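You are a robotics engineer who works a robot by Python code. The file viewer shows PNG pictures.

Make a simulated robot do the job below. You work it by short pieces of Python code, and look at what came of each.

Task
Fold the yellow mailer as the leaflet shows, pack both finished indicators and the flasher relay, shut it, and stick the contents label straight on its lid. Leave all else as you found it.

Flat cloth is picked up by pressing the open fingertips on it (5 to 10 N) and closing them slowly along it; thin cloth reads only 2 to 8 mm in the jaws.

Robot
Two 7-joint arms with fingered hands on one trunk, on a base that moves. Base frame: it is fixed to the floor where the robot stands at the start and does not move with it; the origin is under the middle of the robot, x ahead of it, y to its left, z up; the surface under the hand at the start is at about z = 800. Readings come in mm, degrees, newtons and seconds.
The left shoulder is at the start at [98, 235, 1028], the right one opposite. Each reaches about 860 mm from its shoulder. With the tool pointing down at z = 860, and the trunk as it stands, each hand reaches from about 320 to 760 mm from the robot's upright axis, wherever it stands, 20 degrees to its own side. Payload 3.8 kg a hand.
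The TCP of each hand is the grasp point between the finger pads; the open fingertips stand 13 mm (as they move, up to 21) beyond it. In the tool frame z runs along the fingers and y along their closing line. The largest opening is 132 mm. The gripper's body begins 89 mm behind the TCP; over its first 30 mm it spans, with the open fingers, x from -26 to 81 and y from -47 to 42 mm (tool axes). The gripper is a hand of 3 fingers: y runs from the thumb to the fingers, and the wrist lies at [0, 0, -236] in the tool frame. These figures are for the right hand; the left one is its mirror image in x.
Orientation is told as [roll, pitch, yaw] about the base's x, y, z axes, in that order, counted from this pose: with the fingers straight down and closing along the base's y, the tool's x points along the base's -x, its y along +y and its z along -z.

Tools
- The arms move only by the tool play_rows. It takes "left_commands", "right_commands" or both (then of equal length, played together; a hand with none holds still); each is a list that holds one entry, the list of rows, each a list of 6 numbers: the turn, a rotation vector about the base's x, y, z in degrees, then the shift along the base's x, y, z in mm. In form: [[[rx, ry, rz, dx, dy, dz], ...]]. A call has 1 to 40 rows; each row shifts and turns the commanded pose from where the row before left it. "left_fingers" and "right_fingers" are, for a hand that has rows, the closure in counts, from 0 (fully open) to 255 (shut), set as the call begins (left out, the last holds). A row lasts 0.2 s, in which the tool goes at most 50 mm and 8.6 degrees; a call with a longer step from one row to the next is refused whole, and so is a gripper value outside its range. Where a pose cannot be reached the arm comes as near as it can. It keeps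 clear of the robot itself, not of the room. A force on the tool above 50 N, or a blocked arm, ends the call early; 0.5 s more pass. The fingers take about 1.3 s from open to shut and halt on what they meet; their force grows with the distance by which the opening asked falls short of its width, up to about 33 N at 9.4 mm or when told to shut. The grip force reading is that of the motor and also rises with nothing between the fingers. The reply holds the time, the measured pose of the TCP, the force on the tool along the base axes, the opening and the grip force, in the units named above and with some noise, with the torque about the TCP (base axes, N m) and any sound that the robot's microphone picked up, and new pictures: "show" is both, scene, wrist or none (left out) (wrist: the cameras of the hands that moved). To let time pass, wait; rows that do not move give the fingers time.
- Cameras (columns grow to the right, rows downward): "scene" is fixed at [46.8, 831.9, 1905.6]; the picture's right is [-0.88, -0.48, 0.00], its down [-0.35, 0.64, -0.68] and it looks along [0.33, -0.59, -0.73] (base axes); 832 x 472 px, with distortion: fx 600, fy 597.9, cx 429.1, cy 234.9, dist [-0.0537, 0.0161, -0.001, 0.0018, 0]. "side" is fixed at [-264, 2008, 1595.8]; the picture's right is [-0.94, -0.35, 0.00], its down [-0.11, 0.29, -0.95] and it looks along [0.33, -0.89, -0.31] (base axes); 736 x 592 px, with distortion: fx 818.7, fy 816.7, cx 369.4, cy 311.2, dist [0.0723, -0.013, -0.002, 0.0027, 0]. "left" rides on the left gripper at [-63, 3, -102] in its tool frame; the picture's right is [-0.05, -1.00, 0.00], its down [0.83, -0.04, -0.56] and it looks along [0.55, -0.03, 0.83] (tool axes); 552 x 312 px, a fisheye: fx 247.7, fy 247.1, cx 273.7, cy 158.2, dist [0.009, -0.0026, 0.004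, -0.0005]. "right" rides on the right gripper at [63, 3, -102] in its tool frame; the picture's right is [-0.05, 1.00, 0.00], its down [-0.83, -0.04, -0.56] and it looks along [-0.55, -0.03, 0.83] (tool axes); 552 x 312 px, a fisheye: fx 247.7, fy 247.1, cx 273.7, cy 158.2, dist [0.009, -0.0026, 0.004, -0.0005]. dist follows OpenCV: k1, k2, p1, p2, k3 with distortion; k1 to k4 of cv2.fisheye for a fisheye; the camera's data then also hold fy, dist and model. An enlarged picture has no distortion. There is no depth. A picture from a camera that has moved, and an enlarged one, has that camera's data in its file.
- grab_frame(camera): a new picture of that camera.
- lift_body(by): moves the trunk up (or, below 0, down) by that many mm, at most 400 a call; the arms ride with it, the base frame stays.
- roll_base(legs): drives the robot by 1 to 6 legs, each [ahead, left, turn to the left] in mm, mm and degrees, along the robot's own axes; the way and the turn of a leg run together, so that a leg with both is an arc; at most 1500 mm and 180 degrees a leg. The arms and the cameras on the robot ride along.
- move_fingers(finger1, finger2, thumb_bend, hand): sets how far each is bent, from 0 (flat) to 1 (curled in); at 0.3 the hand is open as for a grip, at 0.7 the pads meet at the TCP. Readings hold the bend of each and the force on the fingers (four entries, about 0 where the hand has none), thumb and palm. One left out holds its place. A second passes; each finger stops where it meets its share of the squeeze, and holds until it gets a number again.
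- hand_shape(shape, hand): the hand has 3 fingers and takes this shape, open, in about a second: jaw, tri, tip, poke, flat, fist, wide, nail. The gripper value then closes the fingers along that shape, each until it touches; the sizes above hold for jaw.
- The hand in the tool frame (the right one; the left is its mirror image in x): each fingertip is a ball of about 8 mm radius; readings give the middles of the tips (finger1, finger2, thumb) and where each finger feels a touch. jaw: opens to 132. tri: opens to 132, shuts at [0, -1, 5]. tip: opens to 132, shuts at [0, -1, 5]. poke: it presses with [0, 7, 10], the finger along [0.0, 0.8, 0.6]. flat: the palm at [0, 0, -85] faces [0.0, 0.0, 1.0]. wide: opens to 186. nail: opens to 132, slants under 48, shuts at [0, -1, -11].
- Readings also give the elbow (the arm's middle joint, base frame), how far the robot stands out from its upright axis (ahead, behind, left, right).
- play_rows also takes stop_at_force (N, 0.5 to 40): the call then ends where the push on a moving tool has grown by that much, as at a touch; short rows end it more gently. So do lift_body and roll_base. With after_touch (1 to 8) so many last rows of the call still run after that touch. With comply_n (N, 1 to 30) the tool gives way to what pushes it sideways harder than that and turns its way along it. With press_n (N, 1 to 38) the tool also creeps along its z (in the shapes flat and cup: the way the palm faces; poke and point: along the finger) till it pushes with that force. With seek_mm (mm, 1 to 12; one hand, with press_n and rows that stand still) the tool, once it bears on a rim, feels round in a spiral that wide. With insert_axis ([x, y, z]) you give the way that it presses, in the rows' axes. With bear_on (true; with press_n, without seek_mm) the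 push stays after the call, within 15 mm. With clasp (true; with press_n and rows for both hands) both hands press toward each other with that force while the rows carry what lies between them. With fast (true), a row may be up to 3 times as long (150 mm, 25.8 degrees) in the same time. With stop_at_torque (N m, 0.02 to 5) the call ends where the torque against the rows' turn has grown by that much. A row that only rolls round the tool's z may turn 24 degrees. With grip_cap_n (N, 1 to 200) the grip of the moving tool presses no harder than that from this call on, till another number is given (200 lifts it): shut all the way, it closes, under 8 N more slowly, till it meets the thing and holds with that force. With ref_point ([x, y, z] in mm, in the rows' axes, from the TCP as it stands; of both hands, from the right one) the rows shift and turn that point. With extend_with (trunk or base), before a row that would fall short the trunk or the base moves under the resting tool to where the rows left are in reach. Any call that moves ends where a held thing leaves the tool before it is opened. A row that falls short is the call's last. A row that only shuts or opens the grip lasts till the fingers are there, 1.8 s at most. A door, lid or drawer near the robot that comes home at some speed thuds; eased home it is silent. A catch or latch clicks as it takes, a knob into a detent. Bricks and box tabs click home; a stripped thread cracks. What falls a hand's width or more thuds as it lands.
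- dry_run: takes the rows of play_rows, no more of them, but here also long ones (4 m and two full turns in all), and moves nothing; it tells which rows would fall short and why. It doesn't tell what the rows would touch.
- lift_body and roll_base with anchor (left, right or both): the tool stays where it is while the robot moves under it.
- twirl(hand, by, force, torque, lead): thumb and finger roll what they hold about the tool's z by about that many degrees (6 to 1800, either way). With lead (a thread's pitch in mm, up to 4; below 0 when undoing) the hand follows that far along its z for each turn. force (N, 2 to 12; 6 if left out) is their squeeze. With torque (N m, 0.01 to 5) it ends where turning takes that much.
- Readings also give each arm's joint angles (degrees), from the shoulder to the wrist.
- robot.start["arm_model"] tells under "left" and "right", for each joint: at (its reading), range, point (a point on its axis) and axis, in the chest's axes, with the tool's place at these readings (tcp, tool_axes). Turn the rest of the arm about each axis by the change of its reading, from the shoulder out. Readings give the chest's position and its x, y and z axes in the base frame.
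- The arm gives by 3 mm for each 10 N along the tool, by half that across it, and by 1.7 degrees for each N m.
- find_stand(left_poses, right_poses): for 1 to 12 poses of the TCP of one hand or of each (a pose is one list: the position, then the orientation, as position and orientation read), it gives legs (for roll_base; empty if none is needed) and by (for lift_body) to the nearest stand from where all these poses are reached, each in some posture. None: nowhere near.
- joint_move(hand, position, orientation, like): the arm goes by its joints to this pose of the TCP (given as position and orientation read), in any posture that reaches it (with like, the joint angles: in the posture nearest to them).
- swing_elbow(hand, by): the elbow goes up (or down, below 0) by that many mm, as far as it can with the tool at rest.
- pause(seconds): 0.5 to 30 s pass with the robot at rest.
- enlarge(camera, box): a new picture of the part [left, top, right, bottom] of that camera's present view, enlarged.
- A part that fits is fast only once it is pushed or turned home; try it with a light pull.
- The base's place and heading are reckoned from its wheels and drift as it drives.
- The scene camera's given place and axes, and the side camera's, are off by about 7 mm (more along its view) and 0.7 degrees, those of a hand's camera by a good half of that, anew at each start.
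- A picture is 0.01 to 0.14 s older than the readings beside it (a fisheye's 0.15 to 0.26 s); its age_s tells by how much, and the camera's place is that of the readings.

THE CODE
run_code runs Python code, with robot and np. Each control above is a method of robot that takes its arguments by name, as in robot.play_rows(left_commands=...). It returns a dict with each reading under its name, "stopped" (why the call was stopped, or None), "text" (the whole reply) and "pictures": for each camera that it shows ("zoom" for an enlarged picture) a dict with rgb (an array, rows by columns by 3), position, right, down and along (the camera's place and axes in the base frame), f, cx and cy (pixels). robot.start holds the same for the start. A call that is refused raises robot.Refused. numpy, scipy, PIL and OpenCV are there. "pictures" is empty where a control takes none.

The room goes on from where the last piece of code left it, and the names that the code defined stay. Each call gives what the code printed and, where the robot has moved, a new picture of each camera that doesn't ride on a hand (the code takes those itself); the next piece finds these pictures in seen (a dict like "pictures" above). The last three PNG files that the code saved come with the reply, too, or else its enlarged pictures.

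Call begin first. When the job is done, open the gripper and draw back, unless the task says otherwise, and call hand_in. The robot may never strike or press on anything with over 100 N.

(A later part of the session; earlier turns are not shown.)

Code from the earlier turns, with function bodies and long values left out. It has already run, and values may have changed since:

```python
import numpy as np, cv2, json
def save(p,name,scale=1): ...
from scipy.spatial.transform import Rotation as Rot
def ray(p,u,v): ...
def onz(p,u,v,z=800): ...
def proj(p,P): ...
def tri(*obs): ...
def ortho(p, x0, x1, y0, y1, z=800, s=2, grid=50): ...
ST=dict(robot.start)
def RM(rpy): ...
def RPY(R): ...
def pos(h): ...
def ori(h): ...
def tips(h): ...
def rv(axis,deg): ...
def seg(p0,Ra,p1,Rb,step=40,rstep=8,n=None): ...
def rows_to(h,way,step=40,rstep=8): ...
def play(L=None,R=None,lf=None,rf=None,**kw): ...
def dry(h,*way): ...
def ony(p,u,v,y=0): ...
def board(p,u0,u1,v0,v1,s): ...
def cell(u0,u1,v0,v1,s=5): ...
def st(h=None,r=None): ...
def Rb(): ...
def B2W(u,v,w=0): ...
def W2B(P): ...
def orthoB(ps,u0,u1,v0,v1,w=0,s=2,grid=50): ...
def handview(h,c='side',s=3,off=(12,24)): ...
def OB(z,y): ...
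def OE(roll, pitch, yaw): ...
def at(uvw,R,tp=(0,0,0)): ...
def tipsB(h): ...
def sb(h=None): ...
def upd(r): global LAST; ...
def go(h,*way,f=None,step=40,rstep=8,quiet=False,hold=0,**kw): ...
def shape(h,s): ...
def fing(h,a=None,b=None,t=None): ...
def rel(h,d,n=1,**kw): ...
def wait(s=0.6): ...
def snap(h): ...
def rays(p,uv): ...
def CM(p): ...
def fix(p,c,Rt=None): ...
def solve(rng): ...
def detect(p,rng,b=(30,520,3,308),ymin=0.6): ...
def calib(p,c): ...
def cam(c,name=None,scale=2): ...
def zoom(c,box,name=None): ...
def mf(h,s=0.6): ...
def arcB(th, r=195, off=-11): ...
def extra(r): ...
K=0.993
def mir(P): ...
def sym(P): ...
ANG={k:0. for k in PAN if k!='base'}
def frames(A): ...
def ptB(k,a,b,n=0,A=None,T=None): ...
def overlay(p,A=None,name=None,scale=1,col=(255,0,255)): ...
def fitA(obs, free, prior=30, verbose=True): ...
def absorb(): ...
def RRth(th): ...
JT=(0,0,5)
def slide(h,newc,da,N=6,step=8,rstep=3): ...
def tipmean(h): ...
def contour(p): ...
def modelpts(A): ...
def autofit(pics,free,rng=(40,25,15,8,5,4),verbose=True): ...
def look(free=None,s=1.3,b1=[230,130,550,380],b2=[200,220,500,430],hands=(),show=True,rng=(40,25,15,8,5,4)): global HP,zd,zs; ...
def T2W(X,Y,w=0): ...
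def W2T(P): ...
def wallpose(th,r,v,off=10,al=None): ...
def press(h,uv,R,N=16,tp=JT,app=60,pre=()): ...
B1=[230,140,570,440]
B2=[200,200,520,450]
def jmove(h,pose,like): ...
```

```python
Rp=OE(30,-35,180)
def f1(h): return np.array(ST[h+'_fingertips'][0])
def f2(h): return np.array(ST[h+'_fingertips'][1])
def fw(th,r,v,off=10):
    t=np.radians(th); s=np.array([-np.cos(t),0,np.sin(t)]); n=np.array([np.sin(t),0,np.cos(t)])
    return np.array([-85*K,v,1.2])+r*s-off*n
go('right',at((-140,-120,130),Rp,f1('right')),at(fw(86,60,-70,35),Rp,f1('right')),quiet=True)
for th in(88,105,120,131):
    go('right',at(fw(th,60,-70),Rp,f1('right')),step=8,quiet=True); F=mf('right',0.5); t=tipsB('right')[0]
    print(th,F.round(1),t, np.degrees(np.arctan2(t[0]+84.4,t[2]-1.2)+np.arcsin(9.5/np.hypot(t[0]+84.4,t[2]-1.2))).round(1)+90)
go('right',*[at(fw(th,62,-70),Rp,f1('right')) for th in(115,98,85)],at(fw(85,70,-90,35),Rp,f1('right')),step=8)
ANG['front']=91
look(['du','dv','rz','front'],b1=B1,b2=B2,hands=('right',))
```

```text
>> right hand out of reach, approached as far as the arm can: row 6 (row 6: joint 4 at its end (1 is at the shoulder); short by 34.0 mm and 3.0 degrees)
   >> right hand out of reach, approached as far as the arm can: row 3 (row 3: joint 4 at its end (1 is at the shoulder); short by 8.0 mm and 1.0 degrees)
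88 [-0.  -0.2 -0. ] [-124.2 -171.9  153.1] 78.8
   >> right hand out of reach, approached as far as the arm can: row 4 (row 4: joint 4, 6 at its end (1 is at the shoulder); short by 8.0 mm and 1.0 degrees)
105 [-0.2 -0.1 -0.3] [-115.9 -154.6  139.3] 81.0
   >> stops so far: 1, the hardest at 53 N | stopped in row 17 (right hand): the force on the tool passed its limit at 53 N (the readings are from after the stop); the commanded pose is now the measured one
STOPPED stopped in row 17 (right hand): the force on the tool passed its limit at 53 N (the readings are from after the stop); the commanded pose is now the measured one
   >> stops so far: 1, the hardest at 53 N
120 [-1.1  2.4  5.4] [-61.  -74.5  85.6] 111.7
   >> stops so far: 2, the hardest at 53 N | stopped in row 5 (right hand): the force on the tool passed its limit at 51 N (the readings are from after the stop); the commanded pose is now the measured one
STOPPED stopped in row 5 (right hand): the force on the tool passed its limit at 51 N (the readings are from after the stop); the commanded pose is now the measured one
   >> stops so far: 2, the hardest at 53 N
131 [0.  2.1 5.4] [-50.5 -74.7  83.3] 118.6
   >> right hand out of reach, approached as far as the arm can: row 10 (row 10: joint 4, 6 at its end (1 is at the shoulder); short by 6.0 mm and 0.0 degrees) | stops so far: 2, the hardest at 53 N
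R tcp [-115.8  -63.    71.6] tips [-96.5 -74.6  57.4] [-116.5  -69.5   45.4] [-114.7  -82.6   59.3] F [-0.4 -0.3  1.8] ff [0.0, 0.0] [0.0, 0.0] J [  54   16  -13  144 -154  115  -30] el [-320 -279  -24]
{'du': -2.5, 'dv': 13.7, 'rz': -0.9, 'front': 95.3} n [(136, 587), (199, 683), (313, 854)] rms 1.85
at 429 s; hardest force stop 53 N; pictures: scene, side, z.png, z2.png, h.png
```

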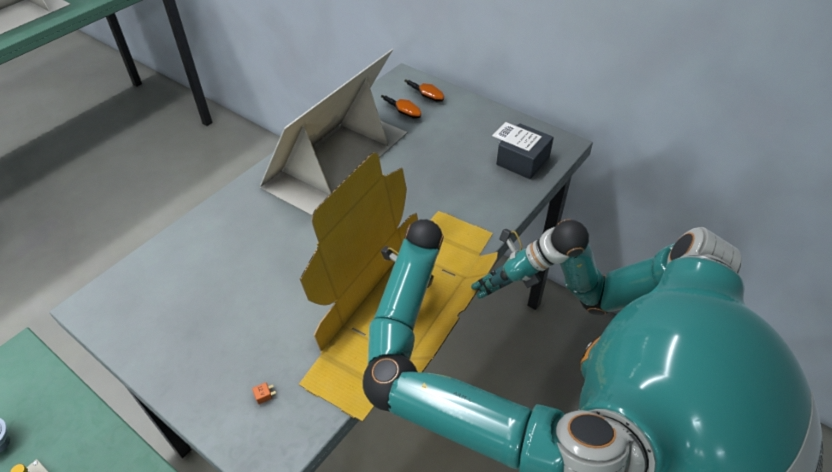

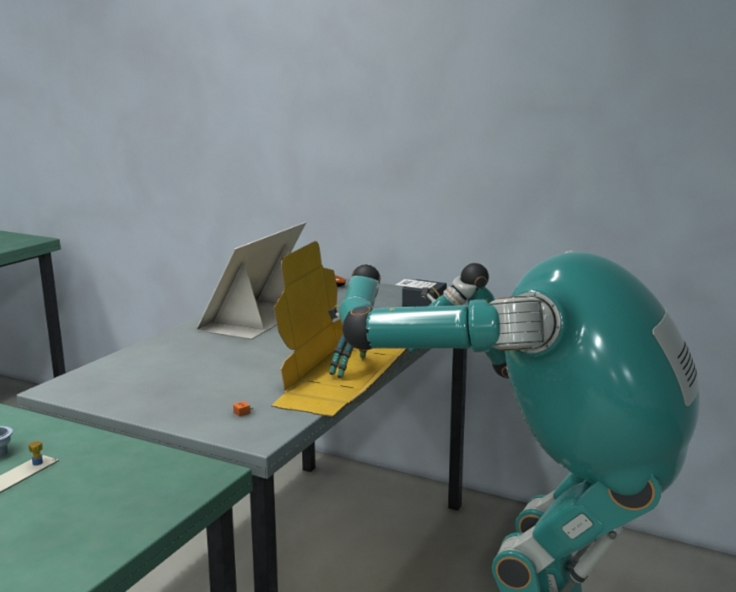

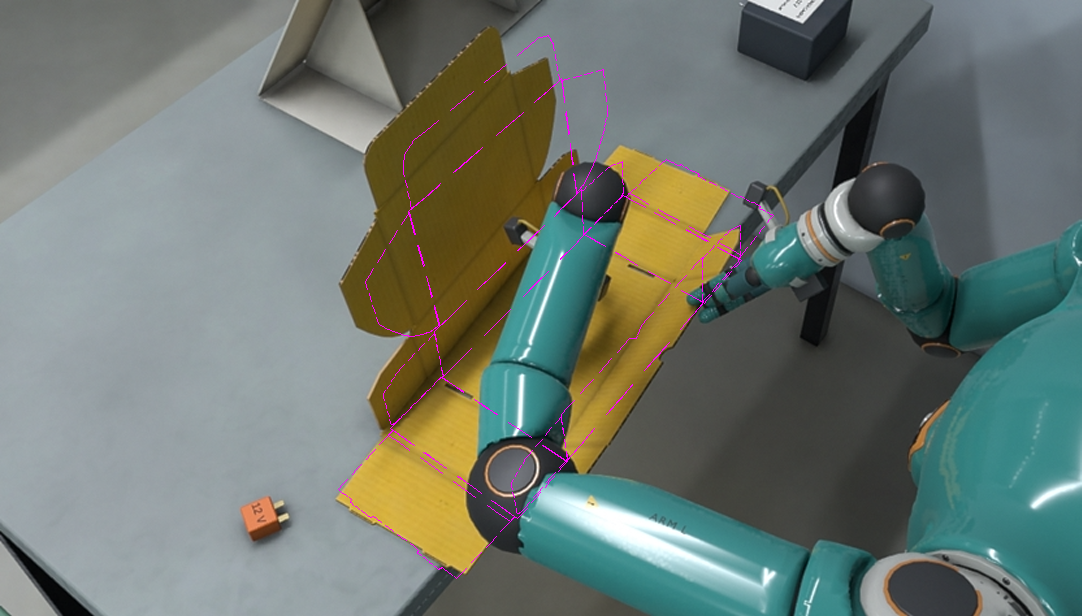

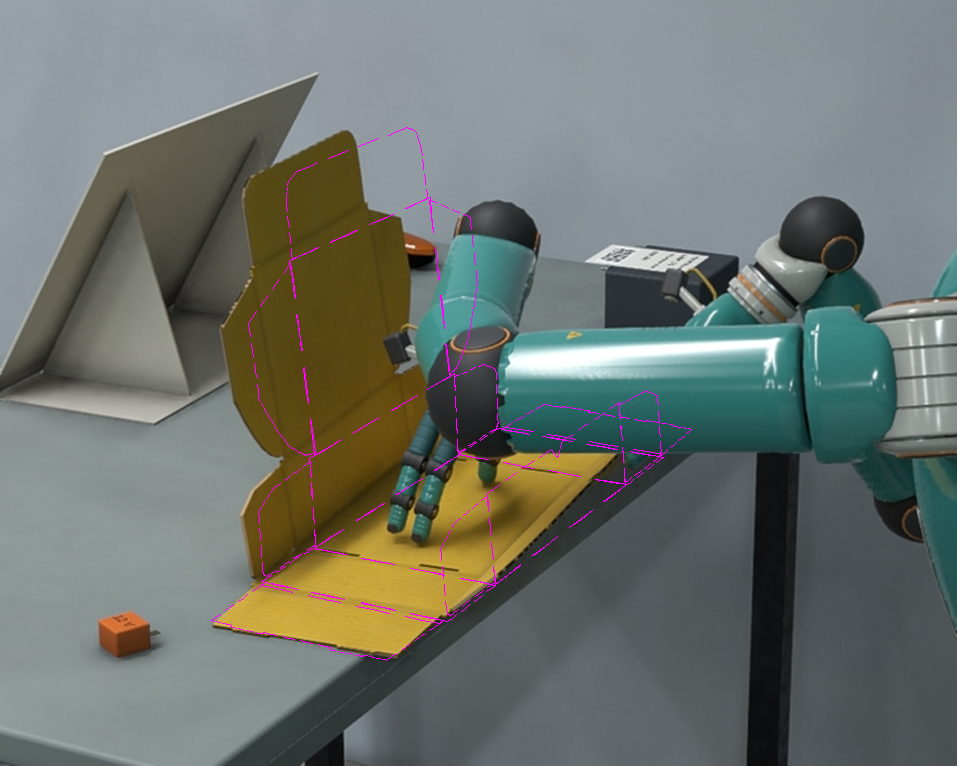

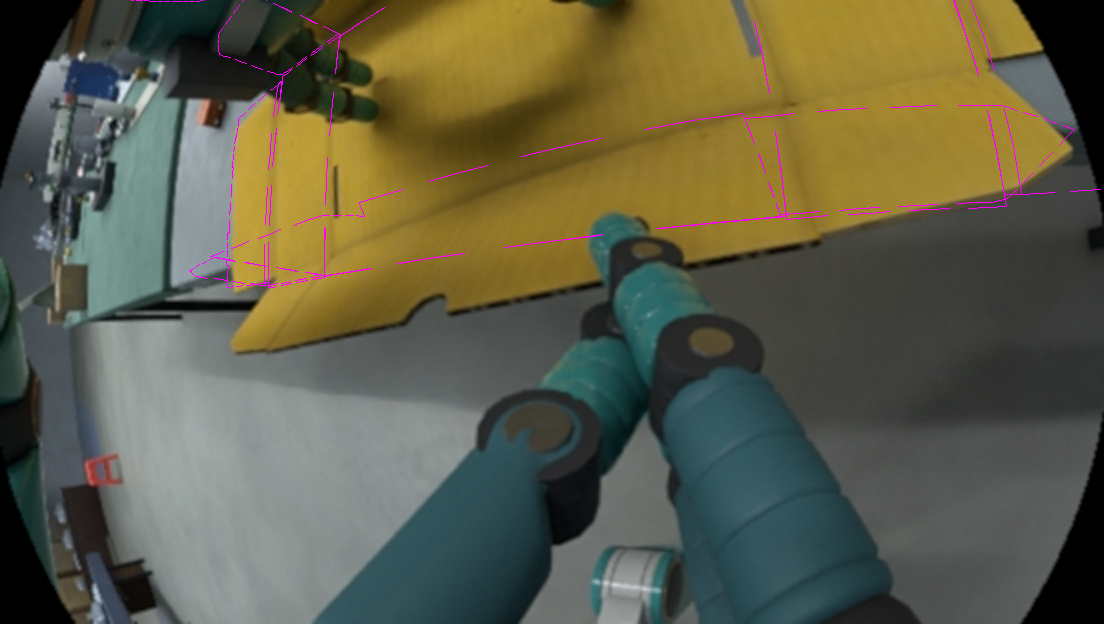

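```python
class Abort(Exception): pass
def check(L=None,R=None):
    n=max(len(L or []),len(R or []))
    a={}
    for h,rows in(('left',L),('right',R)):
        if rows is not None:
            rr=np.array(list(rows)+[[0.]*6]*(n-len(rows)),float)
            if n>40:
                k=int(np.ceil(n/40)); out=[]
                for i in range(0,n,k):
                    Q=Rot.identity()
                    for x in rr[i:i+k]: Q=Rot.from_rotvec(x[:3],degrees=True)*Q
                    out.append(np.r_[Q.as_rotvec(degrees=True),rr[i:i+k,3:].sum(0)])
                rr=np.array(out)
            a[h+'_commands']=[rr.tolist()]
    t=robot.dry_run(**a)['text']
    if 'fall short' in t: raise Abort(t.split('fingertips at')[0])
def play(L=None,R=None,lf=None,rf=None,ok=False,chk=True,**kw):
    n=max(len(L or []),len(R or []))
    if chk and np.abs(np.array((L or [])+(R or []))).max()>0: check(L,R)
    r=None
    for i in range(0,n,40):
        a={}
        for h,rows,f in(('left',L,lf),('right',R,rf)):
            if rows is not None:
                rr=list(rows)+[[0.]*6]*(n-len(rows))
                a[h+'_commands']=[[list(map(float,x)) for x in rr[i:i+40]]]
                if f is not None: a[h+'_fingers']=int(f)
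        r=upd(robot.play_rows(**a,**kw)); extra(r)
        if 'out of reach' in r['text'] and chk: sb(); raise Abort('fell short')
        if r['stopped']:
            if ok: break
            sb(); raise Abort(r['stopped'])
    return r
def extra(r):
    out=[]
    for ln in r['text'].split('\n'):
        k=ln.split(':')[0]
        if k in robot.start or 'joints allow' in k or 'mean force' in k or 'still pressing' in k or '_touch' in k or 'stops so far' in k: continue
        out.append(ln)
    s=' | '.join(out)
    if s.strip(): print('   >>',s)
sb()
for way in ([at((-85,-75,100),OE(30,-28,180),f1('right')),at((-70,-150,160),OE(25,-10,180),f1('right')),at((-60,-250,200),OE(20,0,180),f1('right'))],):
    try: check(R=rows_to('right',way,10,3)); print('ok')
    except Abort as e: print(e)
```

```text
L tcp [16.7 19.7 18.7] tips [29.1 93.6 17.2] [ 5.9 94.1 11. ] [ 17.7 -55.8  13.4] F [-0.3  0.1 -0.5] ff [0.0, 0.1] [0.0, 0.1] J [ 104   37  -63   86 -109   94  -21] el [-157  284  222]
R tcp [-115.8  -63.    71.6] tips [-96.5 -74.6  57.4] [-116.5  -69.5   45.4] [-114.7  -82.6   59.3] F [-0.4 -0.3  1.8] ff [0.0, 0.0] [0.0, 0.0] J [  54   16  -13  144 -154  115  -30] el [-320 -279  -24]
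ok
at 429 s; pictures: scene, side
```

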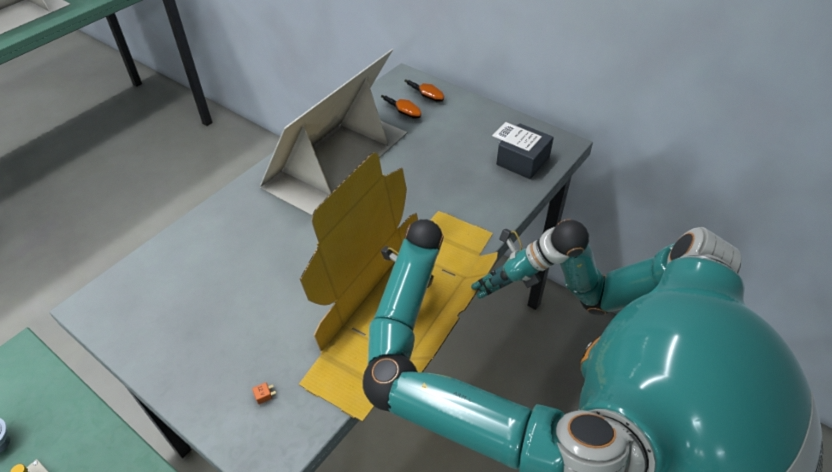

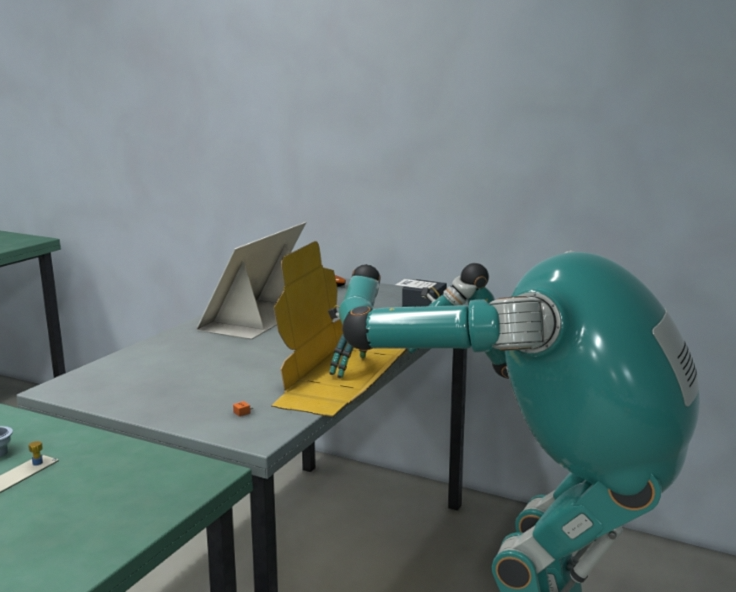

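```python
go('right',at((-85,-75,100),OE(30,-28,180),f1('right')),step=6,rstep=2,stop_at_force=8)
go('right',at((-70,-150,160),OE(25,-10,180),f1('right')),step=15,rstep=4)
r=upd(robot.swing_elbow(hand='right',by=250)); extra(r); sb('right')
go('right',at((-20,-170,150),OE(15,-10,180),f1('right')),step=15,rstep=4)
wait()
ANG.update(du=35,dv=5,rz=4,front=60)
look(['du','dv','rz','front','back','lid'],b1=B1,b2=B2,hands=('right',))
```

```text
R tcp [-105.8  -65.7  115.8] tips [-87.5 -77.6  98.9] [-108.6  -72.2   89.8] [-104.7  -85.2  103.3] F [0.  0.  0.3] ff [0.0, 0.0] [0.0, 0.1] J [  67   29  -11  138 -130  115  -15] el [-251 -326   45]
R tcp [ -85.6 -137.2  180.8] tips [ -71.2 -148.3  160.1] [ -94.6 -146.6  157.2] [ -85.1 -157.6  169.7] F [-0.5 -0.5  0.1] ff [0.0, 0.1] [0.1, 0.1] J [ 84  57 -15 116 -88 105 -18] el [-229 -431  191]
R tcp [ -85.7 -136.8  180.8] tips [ -71.1 -147.8  160.2] [ -94.5 -146.3  157.1] [ -84.9 -157.2  169.8] F [-0.9  0.   0.6] ff [0.0, 0.0] [0.0, 0.1] J [ 157   82 -118  118  -56   52  -36] el [-313 -464  443]
R tcp [ -34.1 -157.9  169.1] tips [ -19.5 -172.3  150.7] [ -42.8 -171.3  147.4] [ -33.3 -179.8  161.8] F [-0.7  0.4 -1. ] ff [0.0, 0.0] [0.0, 0.1] J [ 149   75 -111  106  -62   62  -37] el [-276 -436  431]
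{'du': 20.1, 'dv': 15.2, 'rz': 5.7, 'front': 59.4, 'back': 81.9, 'lid': -0.8} n [(529, 599), (600, 667), (543, 602)] rms 1.66
at 439 s; pictures: scene, side, z.png, z2.png, h.png
```

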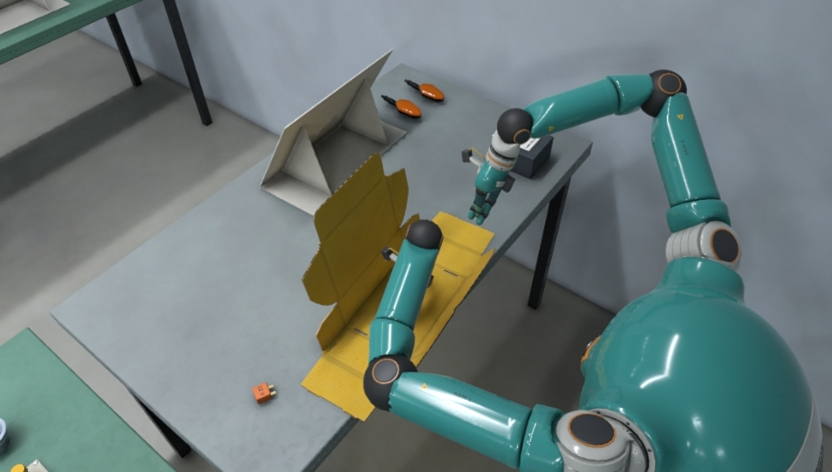

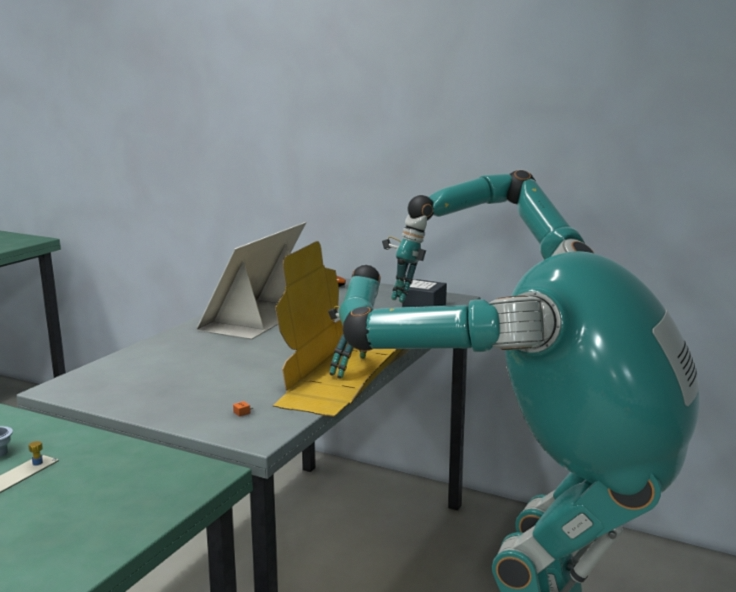

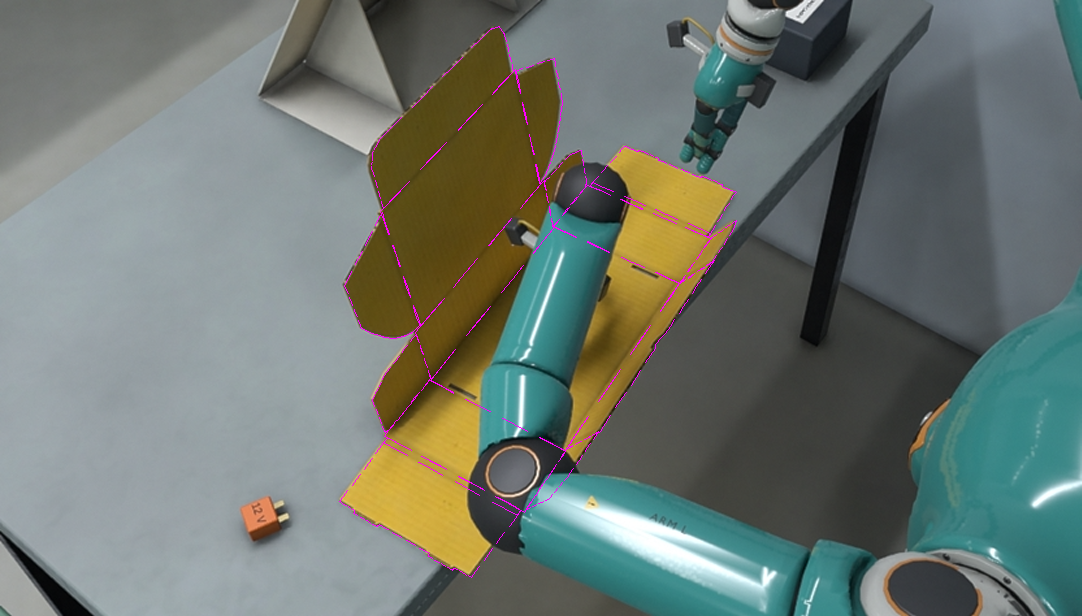

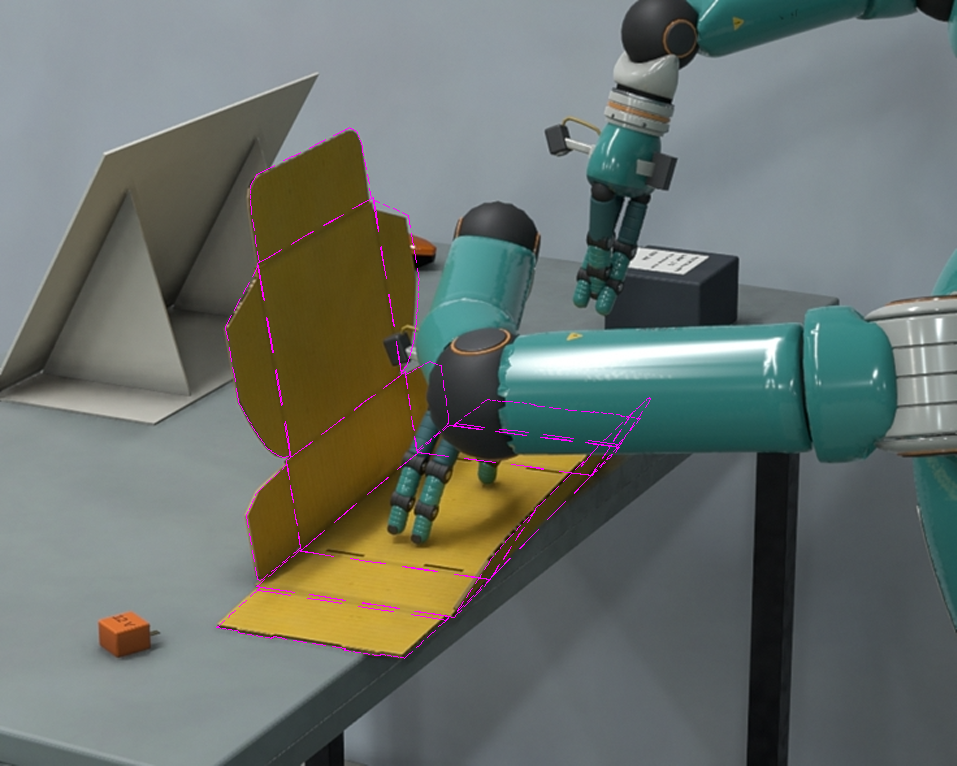

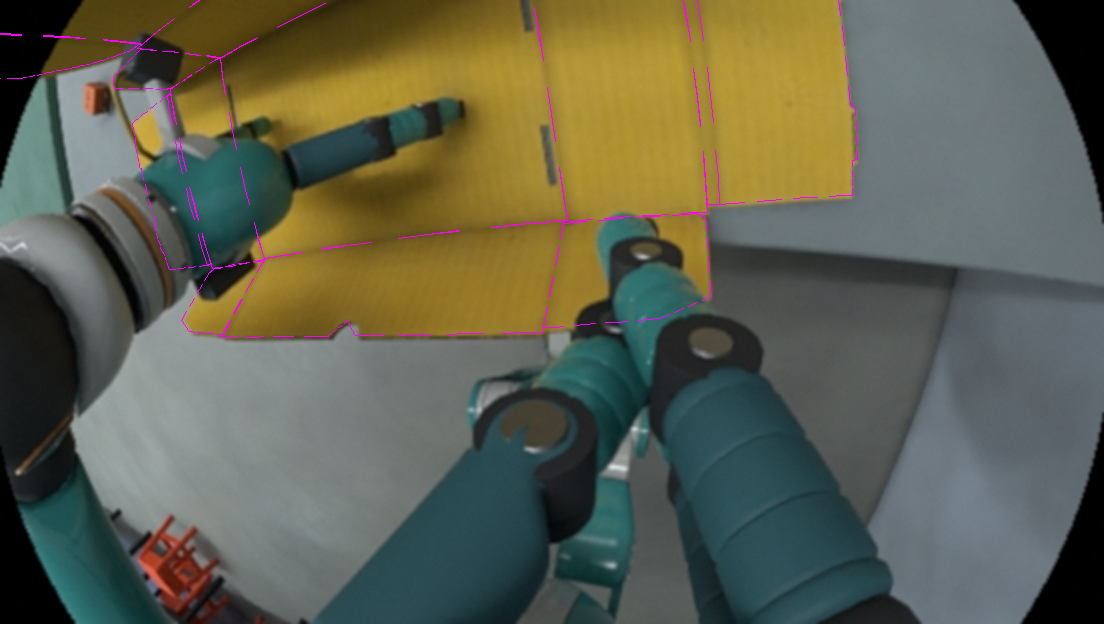

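```python
absorb()
def press(h,uv,R,N=16,tp=JT,app=60,pre=()):
    go(h,*pre,at((uv[0],uv[1],app),R,tp),at((uv[0],uv[1],20),R,tp),quiet=True)
    rows=[[0,0,0,0,0,-2.5]]*8
    upd(robot.play_rows(**{h+'_commands':[rows]},stop_at_force=3))
    rel(h,(0,0,0),5,press_n=N,insert_axis=[0,0,-1],bear_on=True)
rel('left',(0,0,15),quiet=True)
press('left',(16,28),OE(0,-9,0),N=17,app=32)
Rp=OE(45,-15,180)
def sweep(h,poses,lab=None,step=8,lim=9):
    check(**{h[0].upper():rows_to(h,poses,20,6)})
    for i,p_ in enumerate(poses):
        go(h,p_,step=step,rstep=4,quiet=True,stop_at_force=lim); F=mf(h,0.5)
        print(lab[i] if lab else i,F.round(1),tipsB(h)[:2].round(0).tolist())
way=[at((-100,-160,150),Rp,f1('right')),at((-160,-90,110),Rp,f1('right')),at((-160,-70,52),Rp,f1('right'))]
ths=(75,90,105,120,131)
poses=[at(fw(th,60,-65),Rp,f1('right')) for th in ths]
check(R=rows_to('right',way+poses,20,6))
go('right',*way,step=20)
sweep('right',poses,ths)
t=tipsB('right')[0]; print(np.degrees(np.arctan2(t[0]+84.4,t[2]-1.2)+np.arcsin(9.5/np.hypot(t[0]+84.4,t[2]-1.2))).round(1)+90)
sb()
```

```text
{'c': array([471.2, 139.5, 800. ]), 'a': -0.5826208668143584, 'top': np.float64(1.6454671567557853)}
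L tcp [16.4 26.4 15.2] tips [ 29.  100.3  13. ] [  5.5 101.8   9.2] [ 16.7 -48.8  10.3] F [-0.2 -1.7 13.2] ff [0.0, 12.0] [5.0, 0.1] J [ 103   38  -62   81 -109   94  -21] el [-150  292  218]
R tcp [-172.6  -65.6   74.9] tips [-156.8  -69.8   52.7] [-179.7  -65.9   48.9] [-171.7  -81.    57.6] F [-0.   0.3 -0.7] ff [0.1, 0.0] [0.0, 0.0] J [ 137   83 -121  135  -86   14  -18] el [-356 -458  380]
75 [-1.  -0.1 -0.2] [[-110.0, -66.0, 57.0], [-133.0, -62.0, 53.0]]
90 [-2.1 -0.1 -1. ] [[-95.0, -64.0, 62.0], [-118.0, -60.0, 58.0]]
105 [-3.2 -0.4  0.1] [[-78.0, -64.0, 61.0], [-101.0, -60.0, 57.0]]
120 [-3.6 -1.   0.7] [[-64.0, -61.0, 66.0], [-87.0, -61.0, 55.0]]
131 [-3.7 -0.5  2.2] [[-52.0, -63.0, 60.0], [-75.0, -62.0, 50.0]]
126.9
L tcp [15.8 28.  16.5] tips [ 28.3 101.9  14.6] [  4.9 102.3   9.8] [ 15.8 -46.5  10.2] F [ 0.6  1.1 17.3] ff [0.1, 13.8] [4.1, 0.1] J [ 103   38  -62   81 -109   94  -21] el [-148  290  217]
R tcp [-67.4 -62.2  74.8] tips [-52.3 -63.3  59.8] [-75.3 -62.5  50. ] [-66.9 -75.8  58.9] F [-3.7 -0.5  2.2] ff [8.4, 0.0] [0.0, 0.0] J [ 124   74 -104  113  -57   23  -47] el [-308 -434  345]
at 458 s; pictures: scene, side
```

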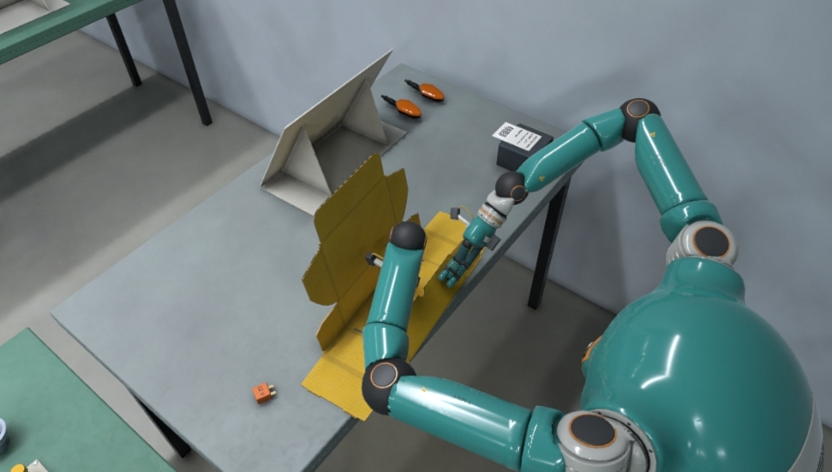

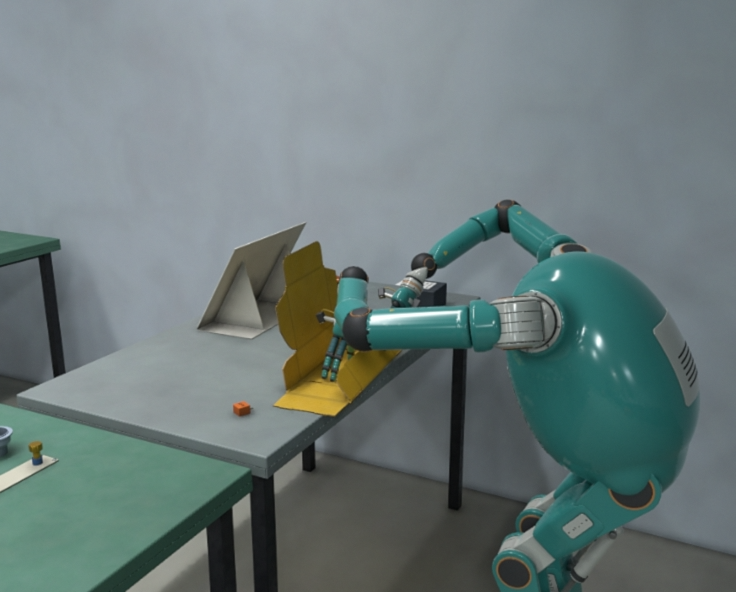

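```python
def wang(t): return float(np.degrees(np.arctan2(t[0]+84.4,t[2]-1.2)+np.arcsin(9.5/np.hypot(t[0]+84.4,t[2]-1.2)))+90)
go('right',at(fw(132,63,-65),Rp,f1('right')),step=4,stop_at_force=9); wait(); print(wang(tipsB('right')[0]))
go('right',*[at(fw(th,62,-65),Rp,f1('right')) for th in(115,98,85)],at(fw(85,70,-75,30),Rp,f1('right')),at((-110,-150,130),OE(30,-10,180),f1('right')),at((-30,-180,150),OE(15,-10,180),f1('right')),step=10)
ANG['front']=91; wait()
look(['du','dv','rz','front','back','lid'],b1=B1,b2=B2,hands=('right',))
```

```text
R tcp [-65.  -63.9  70.9] tips [-49.9 -63.2  56.8] [-72.7 -63.9  46.4] [-64.7 -77.4  54.9] F [-3.3 -0.7  3.3] ff [8.7, 0.0] [0.1, 0.0] J [ 122   73 -103  112  -56   24  -48] el [-307 -436  344]
130.1874183557727
R tcp [ -43.7 -172.   163.2] tips [ -28.9 -184.3  146.4] [ -52.7 -185.6  141.2] [ -42.9 -195.6  156.8] F [-0.   0.3  0. ] ff [0.0, 0.0] [0.0, 0.0] J [ 144   72 -107   98  -60   64  -49] el [-321 -412  416]
{'du': 1.7, 'dv': 0.1, 'rz': 0.2, 'front': 93.7, 'back': 83.6, 'lid': -2.7} n [(466, 536), (549, 625), (531, 625)] rms 1.43
at 466 s; pictures: scene, side, z.png, z2.png, h.png
```

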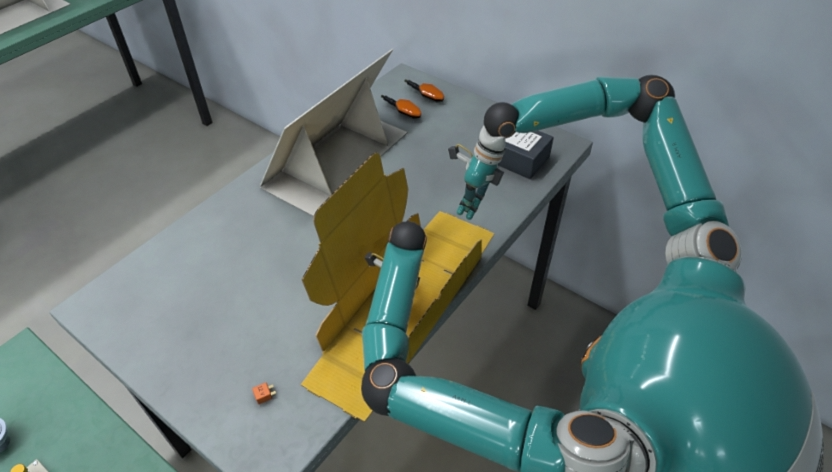

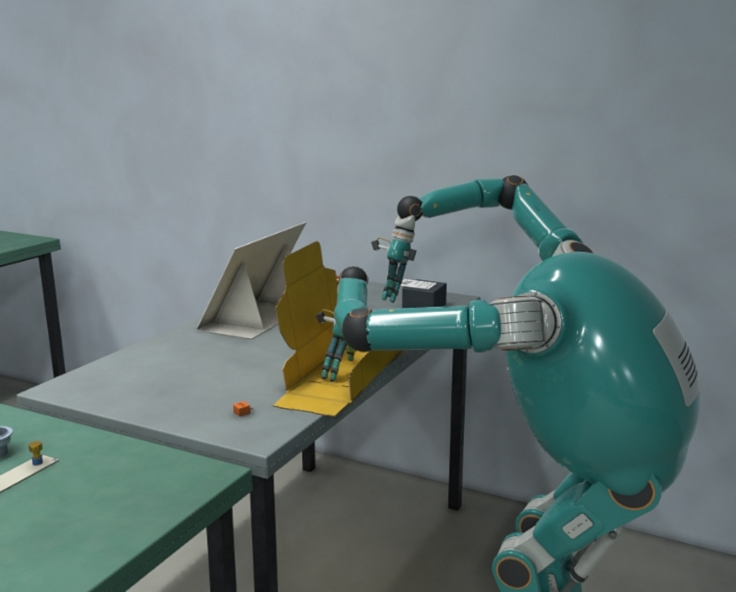

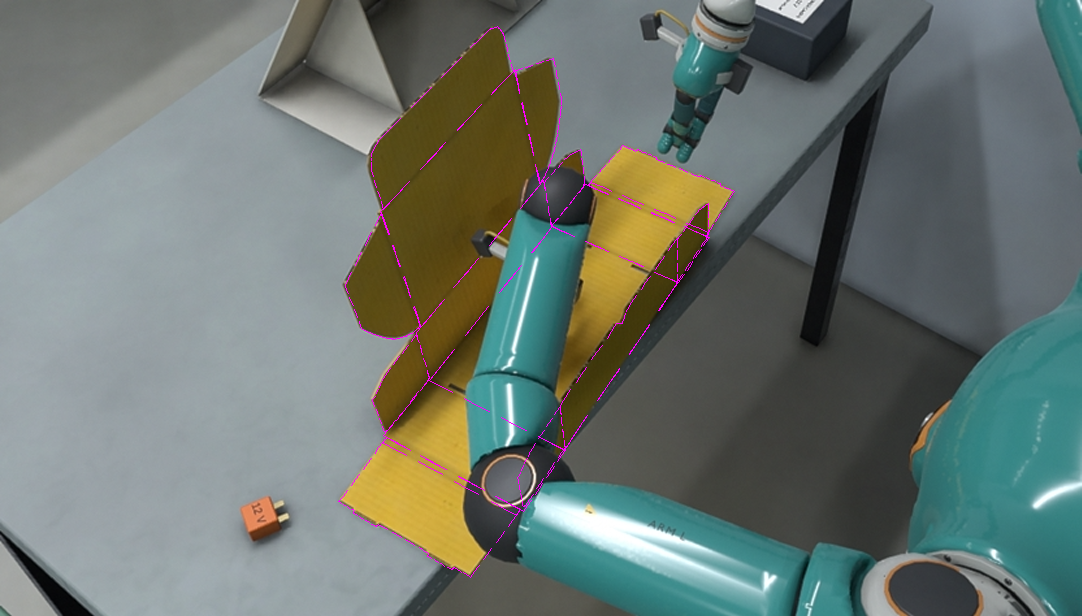

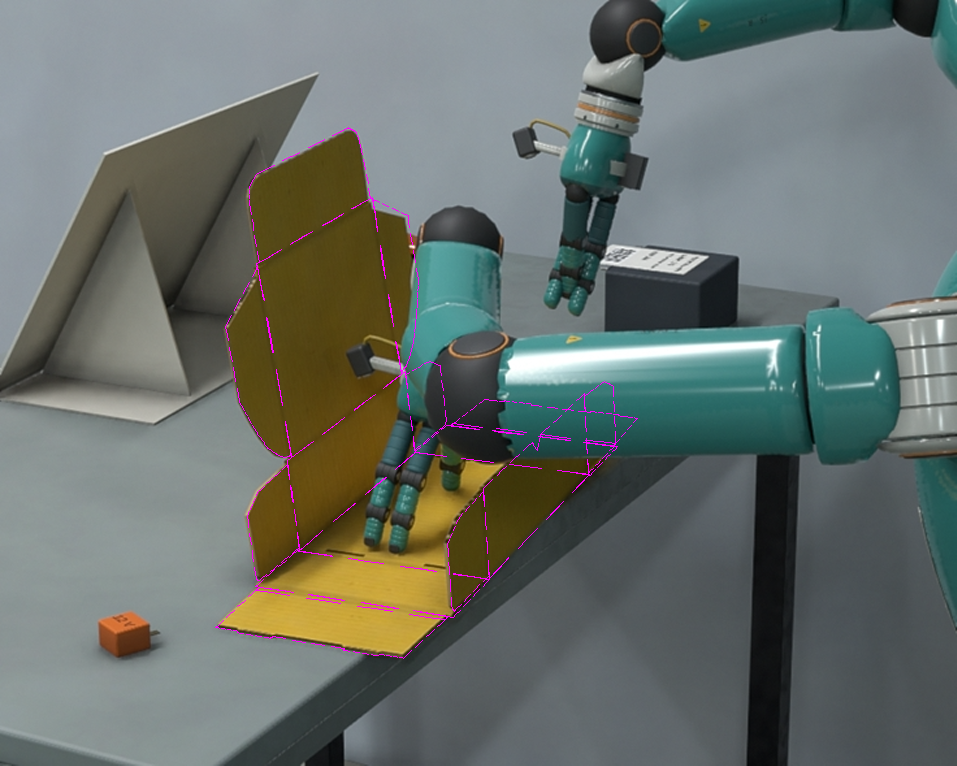

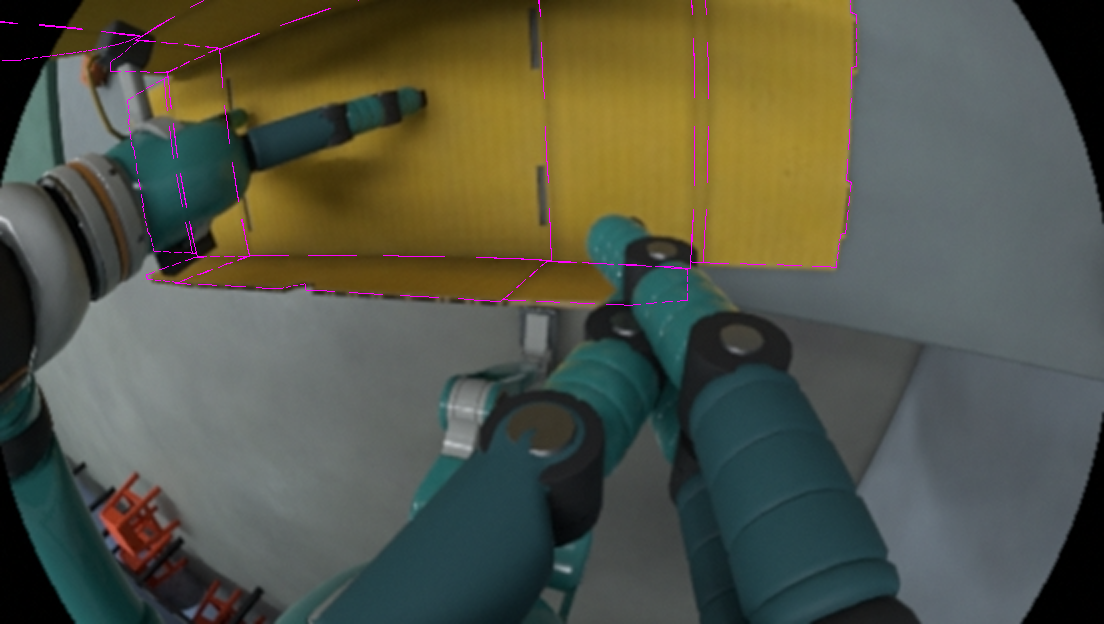

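```python
absorb()
def pushpose(h,panel,a,b,R,off=9.5,**ang):
    A=dict(ANG); A.update(ang); T=frames(A); P=ptB(panel,a,b,0,T=T); n=T[panel][0][:,2]
    t=np.array(ST[h+'_fingertips'][:2]); mid=t.mean(0); o=(t-mid)@R.T@Rb()
    return at(P-(off+(o@n).max())*n,R,mid)
shape('right','jaw'); shape('right','flat'); wait(0.5); print(ST['right_fingertips'])
Re=OE(35,0,180)
ths=(0,25,50,75,95,112,126)
poses=[pushpose('right','efR',-125,-180,Re,efR=t,front=92) for t in ths]
pre=pushpose('right','efR',-125,-180,Re,off=30,efR=0)
way=[(pre[0]+[0,0,80],Re),pre]
check(R=rows_to('right',way+poses,20,6))
go('right',*way,step=20)
sweep('right',poses,ths,lim=6)
sb(); ANG['efR']=126
look(None,b1=B1,b2=B2,hands=('right',))
```

```text
{'c': array([472.9, 139.6, 800. ]), 'a': -0.3940447666908613, 'top': np.float64(1.6454671567557853)}
[[11.9, 23.3, 15.8], [-12.6, 23.2, 15.8], [0.0, 20.7, 2.1]]
R tcp [-124.6 -169.5   68.3] tips [-112.1 -181.3   41. ] [-137.1 -179.5   42.1] [-125.1 -186.1   54.2] F [-0.7  0.3 -0.7] ff [0.0, 0.0] [0.0, 0.1] J [ 125   83 -106  108  -45   51  -66] el [-357 -466  356]
0 [-0.3 -0.1  0.6] [[-90.0, -182.0, 41.0], [-115.0, -180.0, 42.0]]
25 [-2.6 -0.3  0.2] [[-67.0, -184.0, 41.0], [-92.0, -182.0, 42.0]]
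50 [-0.3 -0.6  0.1] [[-40.0, -175.0, 39.0], [-65.0, -173.0, 40.0]]
75 [-0.8 -0.9  0.3] [[-22.0, -152.0, 36.0], [-47.0, -150.0, 37.0]]
95 [-0.5 -1.2 -0.2] [[-16.0, -131.0, 38.0], [-40.0, -130.0, 40.0]]
112 [ 0.  -1.2 -0.1] [[-16.0, -121.0, 39.0], [-41.0, -120.0, 39.0]]
126 [ 0.9 -1.3  0.4] [[-17.0, -109.0, 38.0], [-41.0, -107.0, 39.0]]
L tcp [15.4 26.7 15.6] tips [ 28.2 100.4  13.5] [  4.6 100.3   9.5] [ 15.6 -48.   10.7] F [ 1.4  0.2 16.1] ff [0.0, 11.0] [5.2, 0.0] J [ 104   38  -62   82 -108   94  -21] el [-151  296  219]
R tcp [-29.4 -97.2  65.2] tips [ -17.  -109.    37.9] [ -41.4 -106.8   38.9] [ -30.  -113.9   51.1] F [ 0.9 -1.3  0.4] ff [0.0, 0.0] [0.1, 0.0] J [ 126   63 -103   87  -40   53  -66] el [-268 -391  341]
at 483 s; pictures: scene, side, z.png, z2.png, h.png
```

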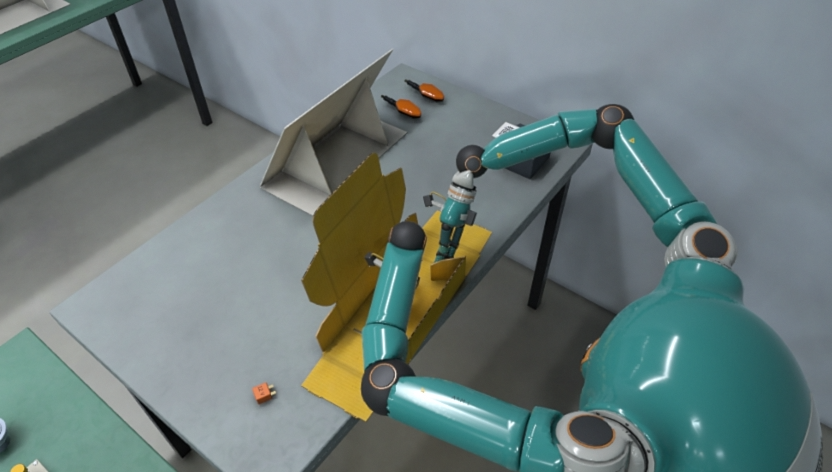

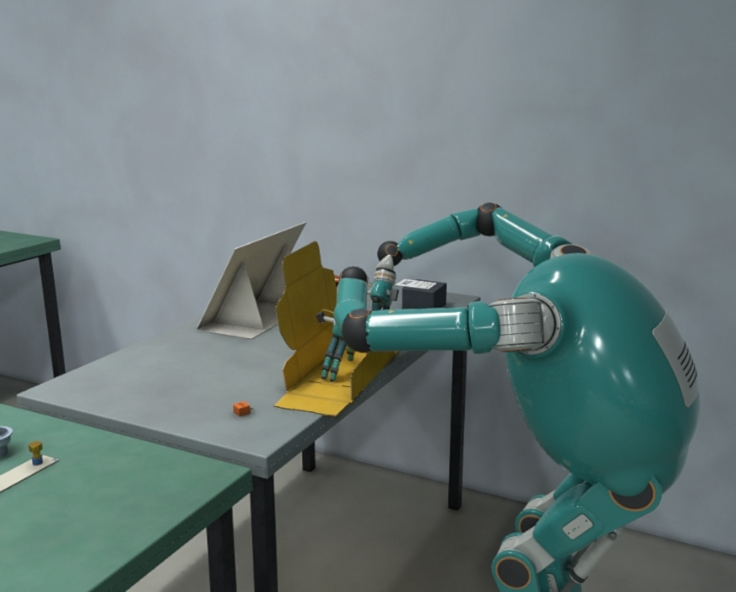

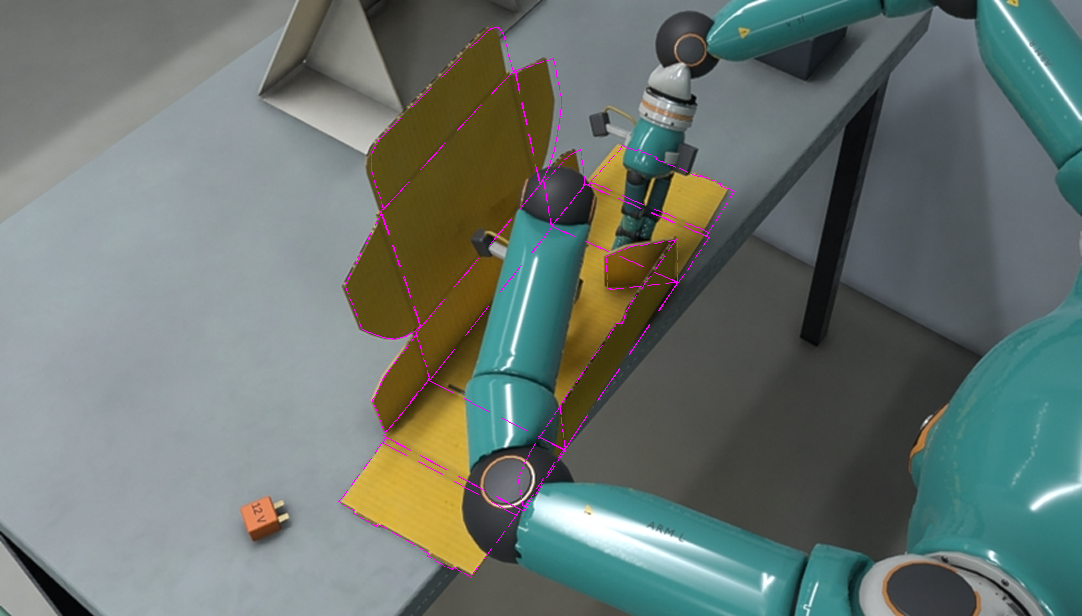

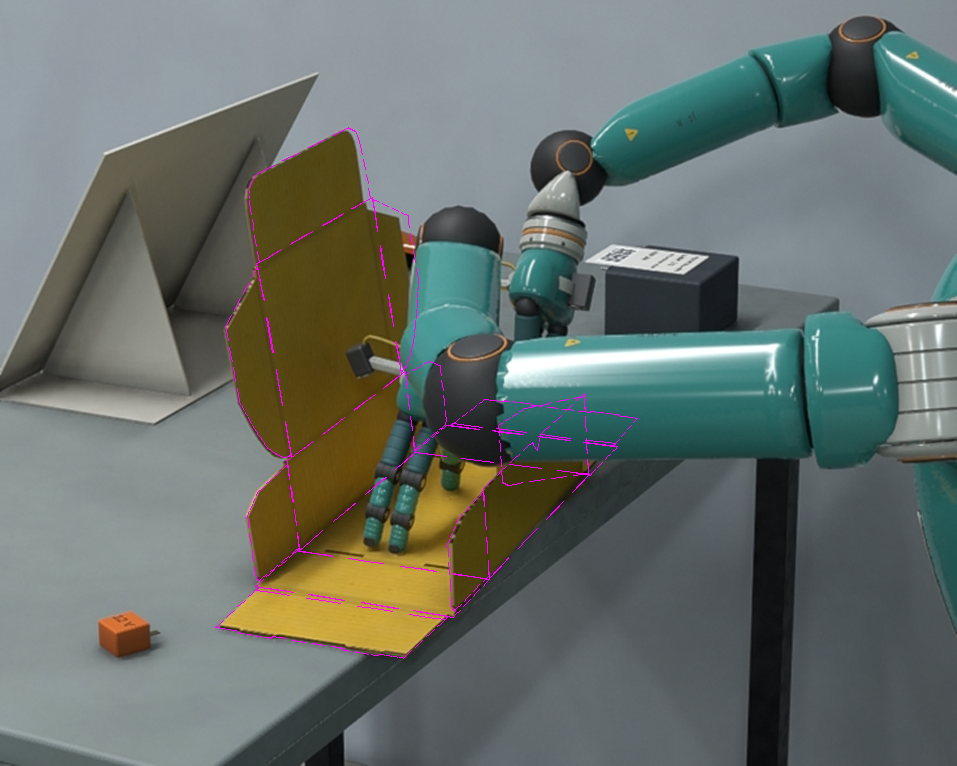

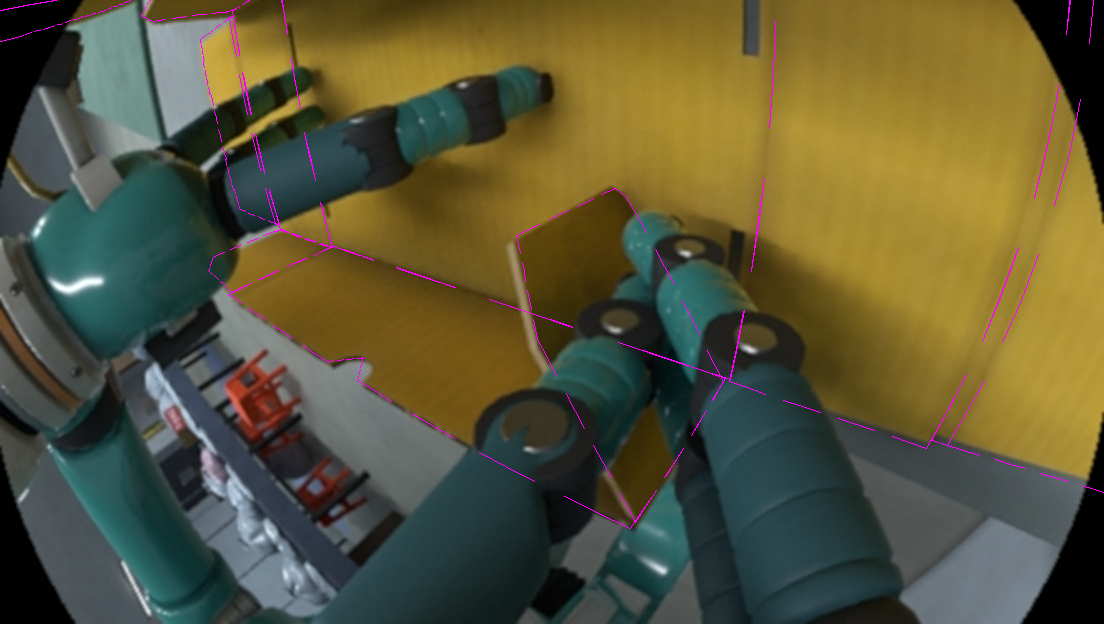

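```python
go('right',*[pushpose('right','efR',-125,-180,Re,efR=t,front=92) for t in(105,88,70)],step=10,quiet=True)
Re2=OE(48,-18,180); mid=np.array(ST['right_fingertips'][:2]).mean(0)
go('right',at((-20,-200,70),Re,mid),at((10,-225,100),OE(30,-10,180),mid)); wait()
ANG['efR']=89
look(['du','dv','rz','front','efR'],b1=B1,b2=B2,hands=('right',),rng=(15,8,5,4)); absorb()
ths=(0,25,50,75,95,112,126)
poses=[pushpose('right','ebR',125,-178,Re2,ebR=t,back=87) for t in ths]
way=[at((50,-255,60),Re2,mid),at((135,-250,50),Re2,mid),at((135,-185,42),Re2,mid)]
check(R=rows_to('right',way+poses,20,6))
```

```text
R tcp [   5.8 -212.6  123.8] tips [  20.9 -227.6   99.6] [  -3.1 -223.4   96.8] [   5.8 -230.3  111. ] F [ 0.3  0.2 -0.6] ff [0.0, 0.0] [0.0, 0.0] J [ 128   74 -101   82  -45   60  -71] el [-312 -431  361]
{'du': 0.8, 'dv': 1.8, 'rz': 0.6, 'front': 90.2, 'efR': 92.3} n [(426, 537), (541, 628), (740, 758)] rms 1.63
{'c': array([473.7, 141.4, 800. ]), 'a': 0.18835767965418238, 'top': np.float64(1.6454671567557853)}
at 488 s; pictures: scene, side, z.png, z2.png, h.png
```

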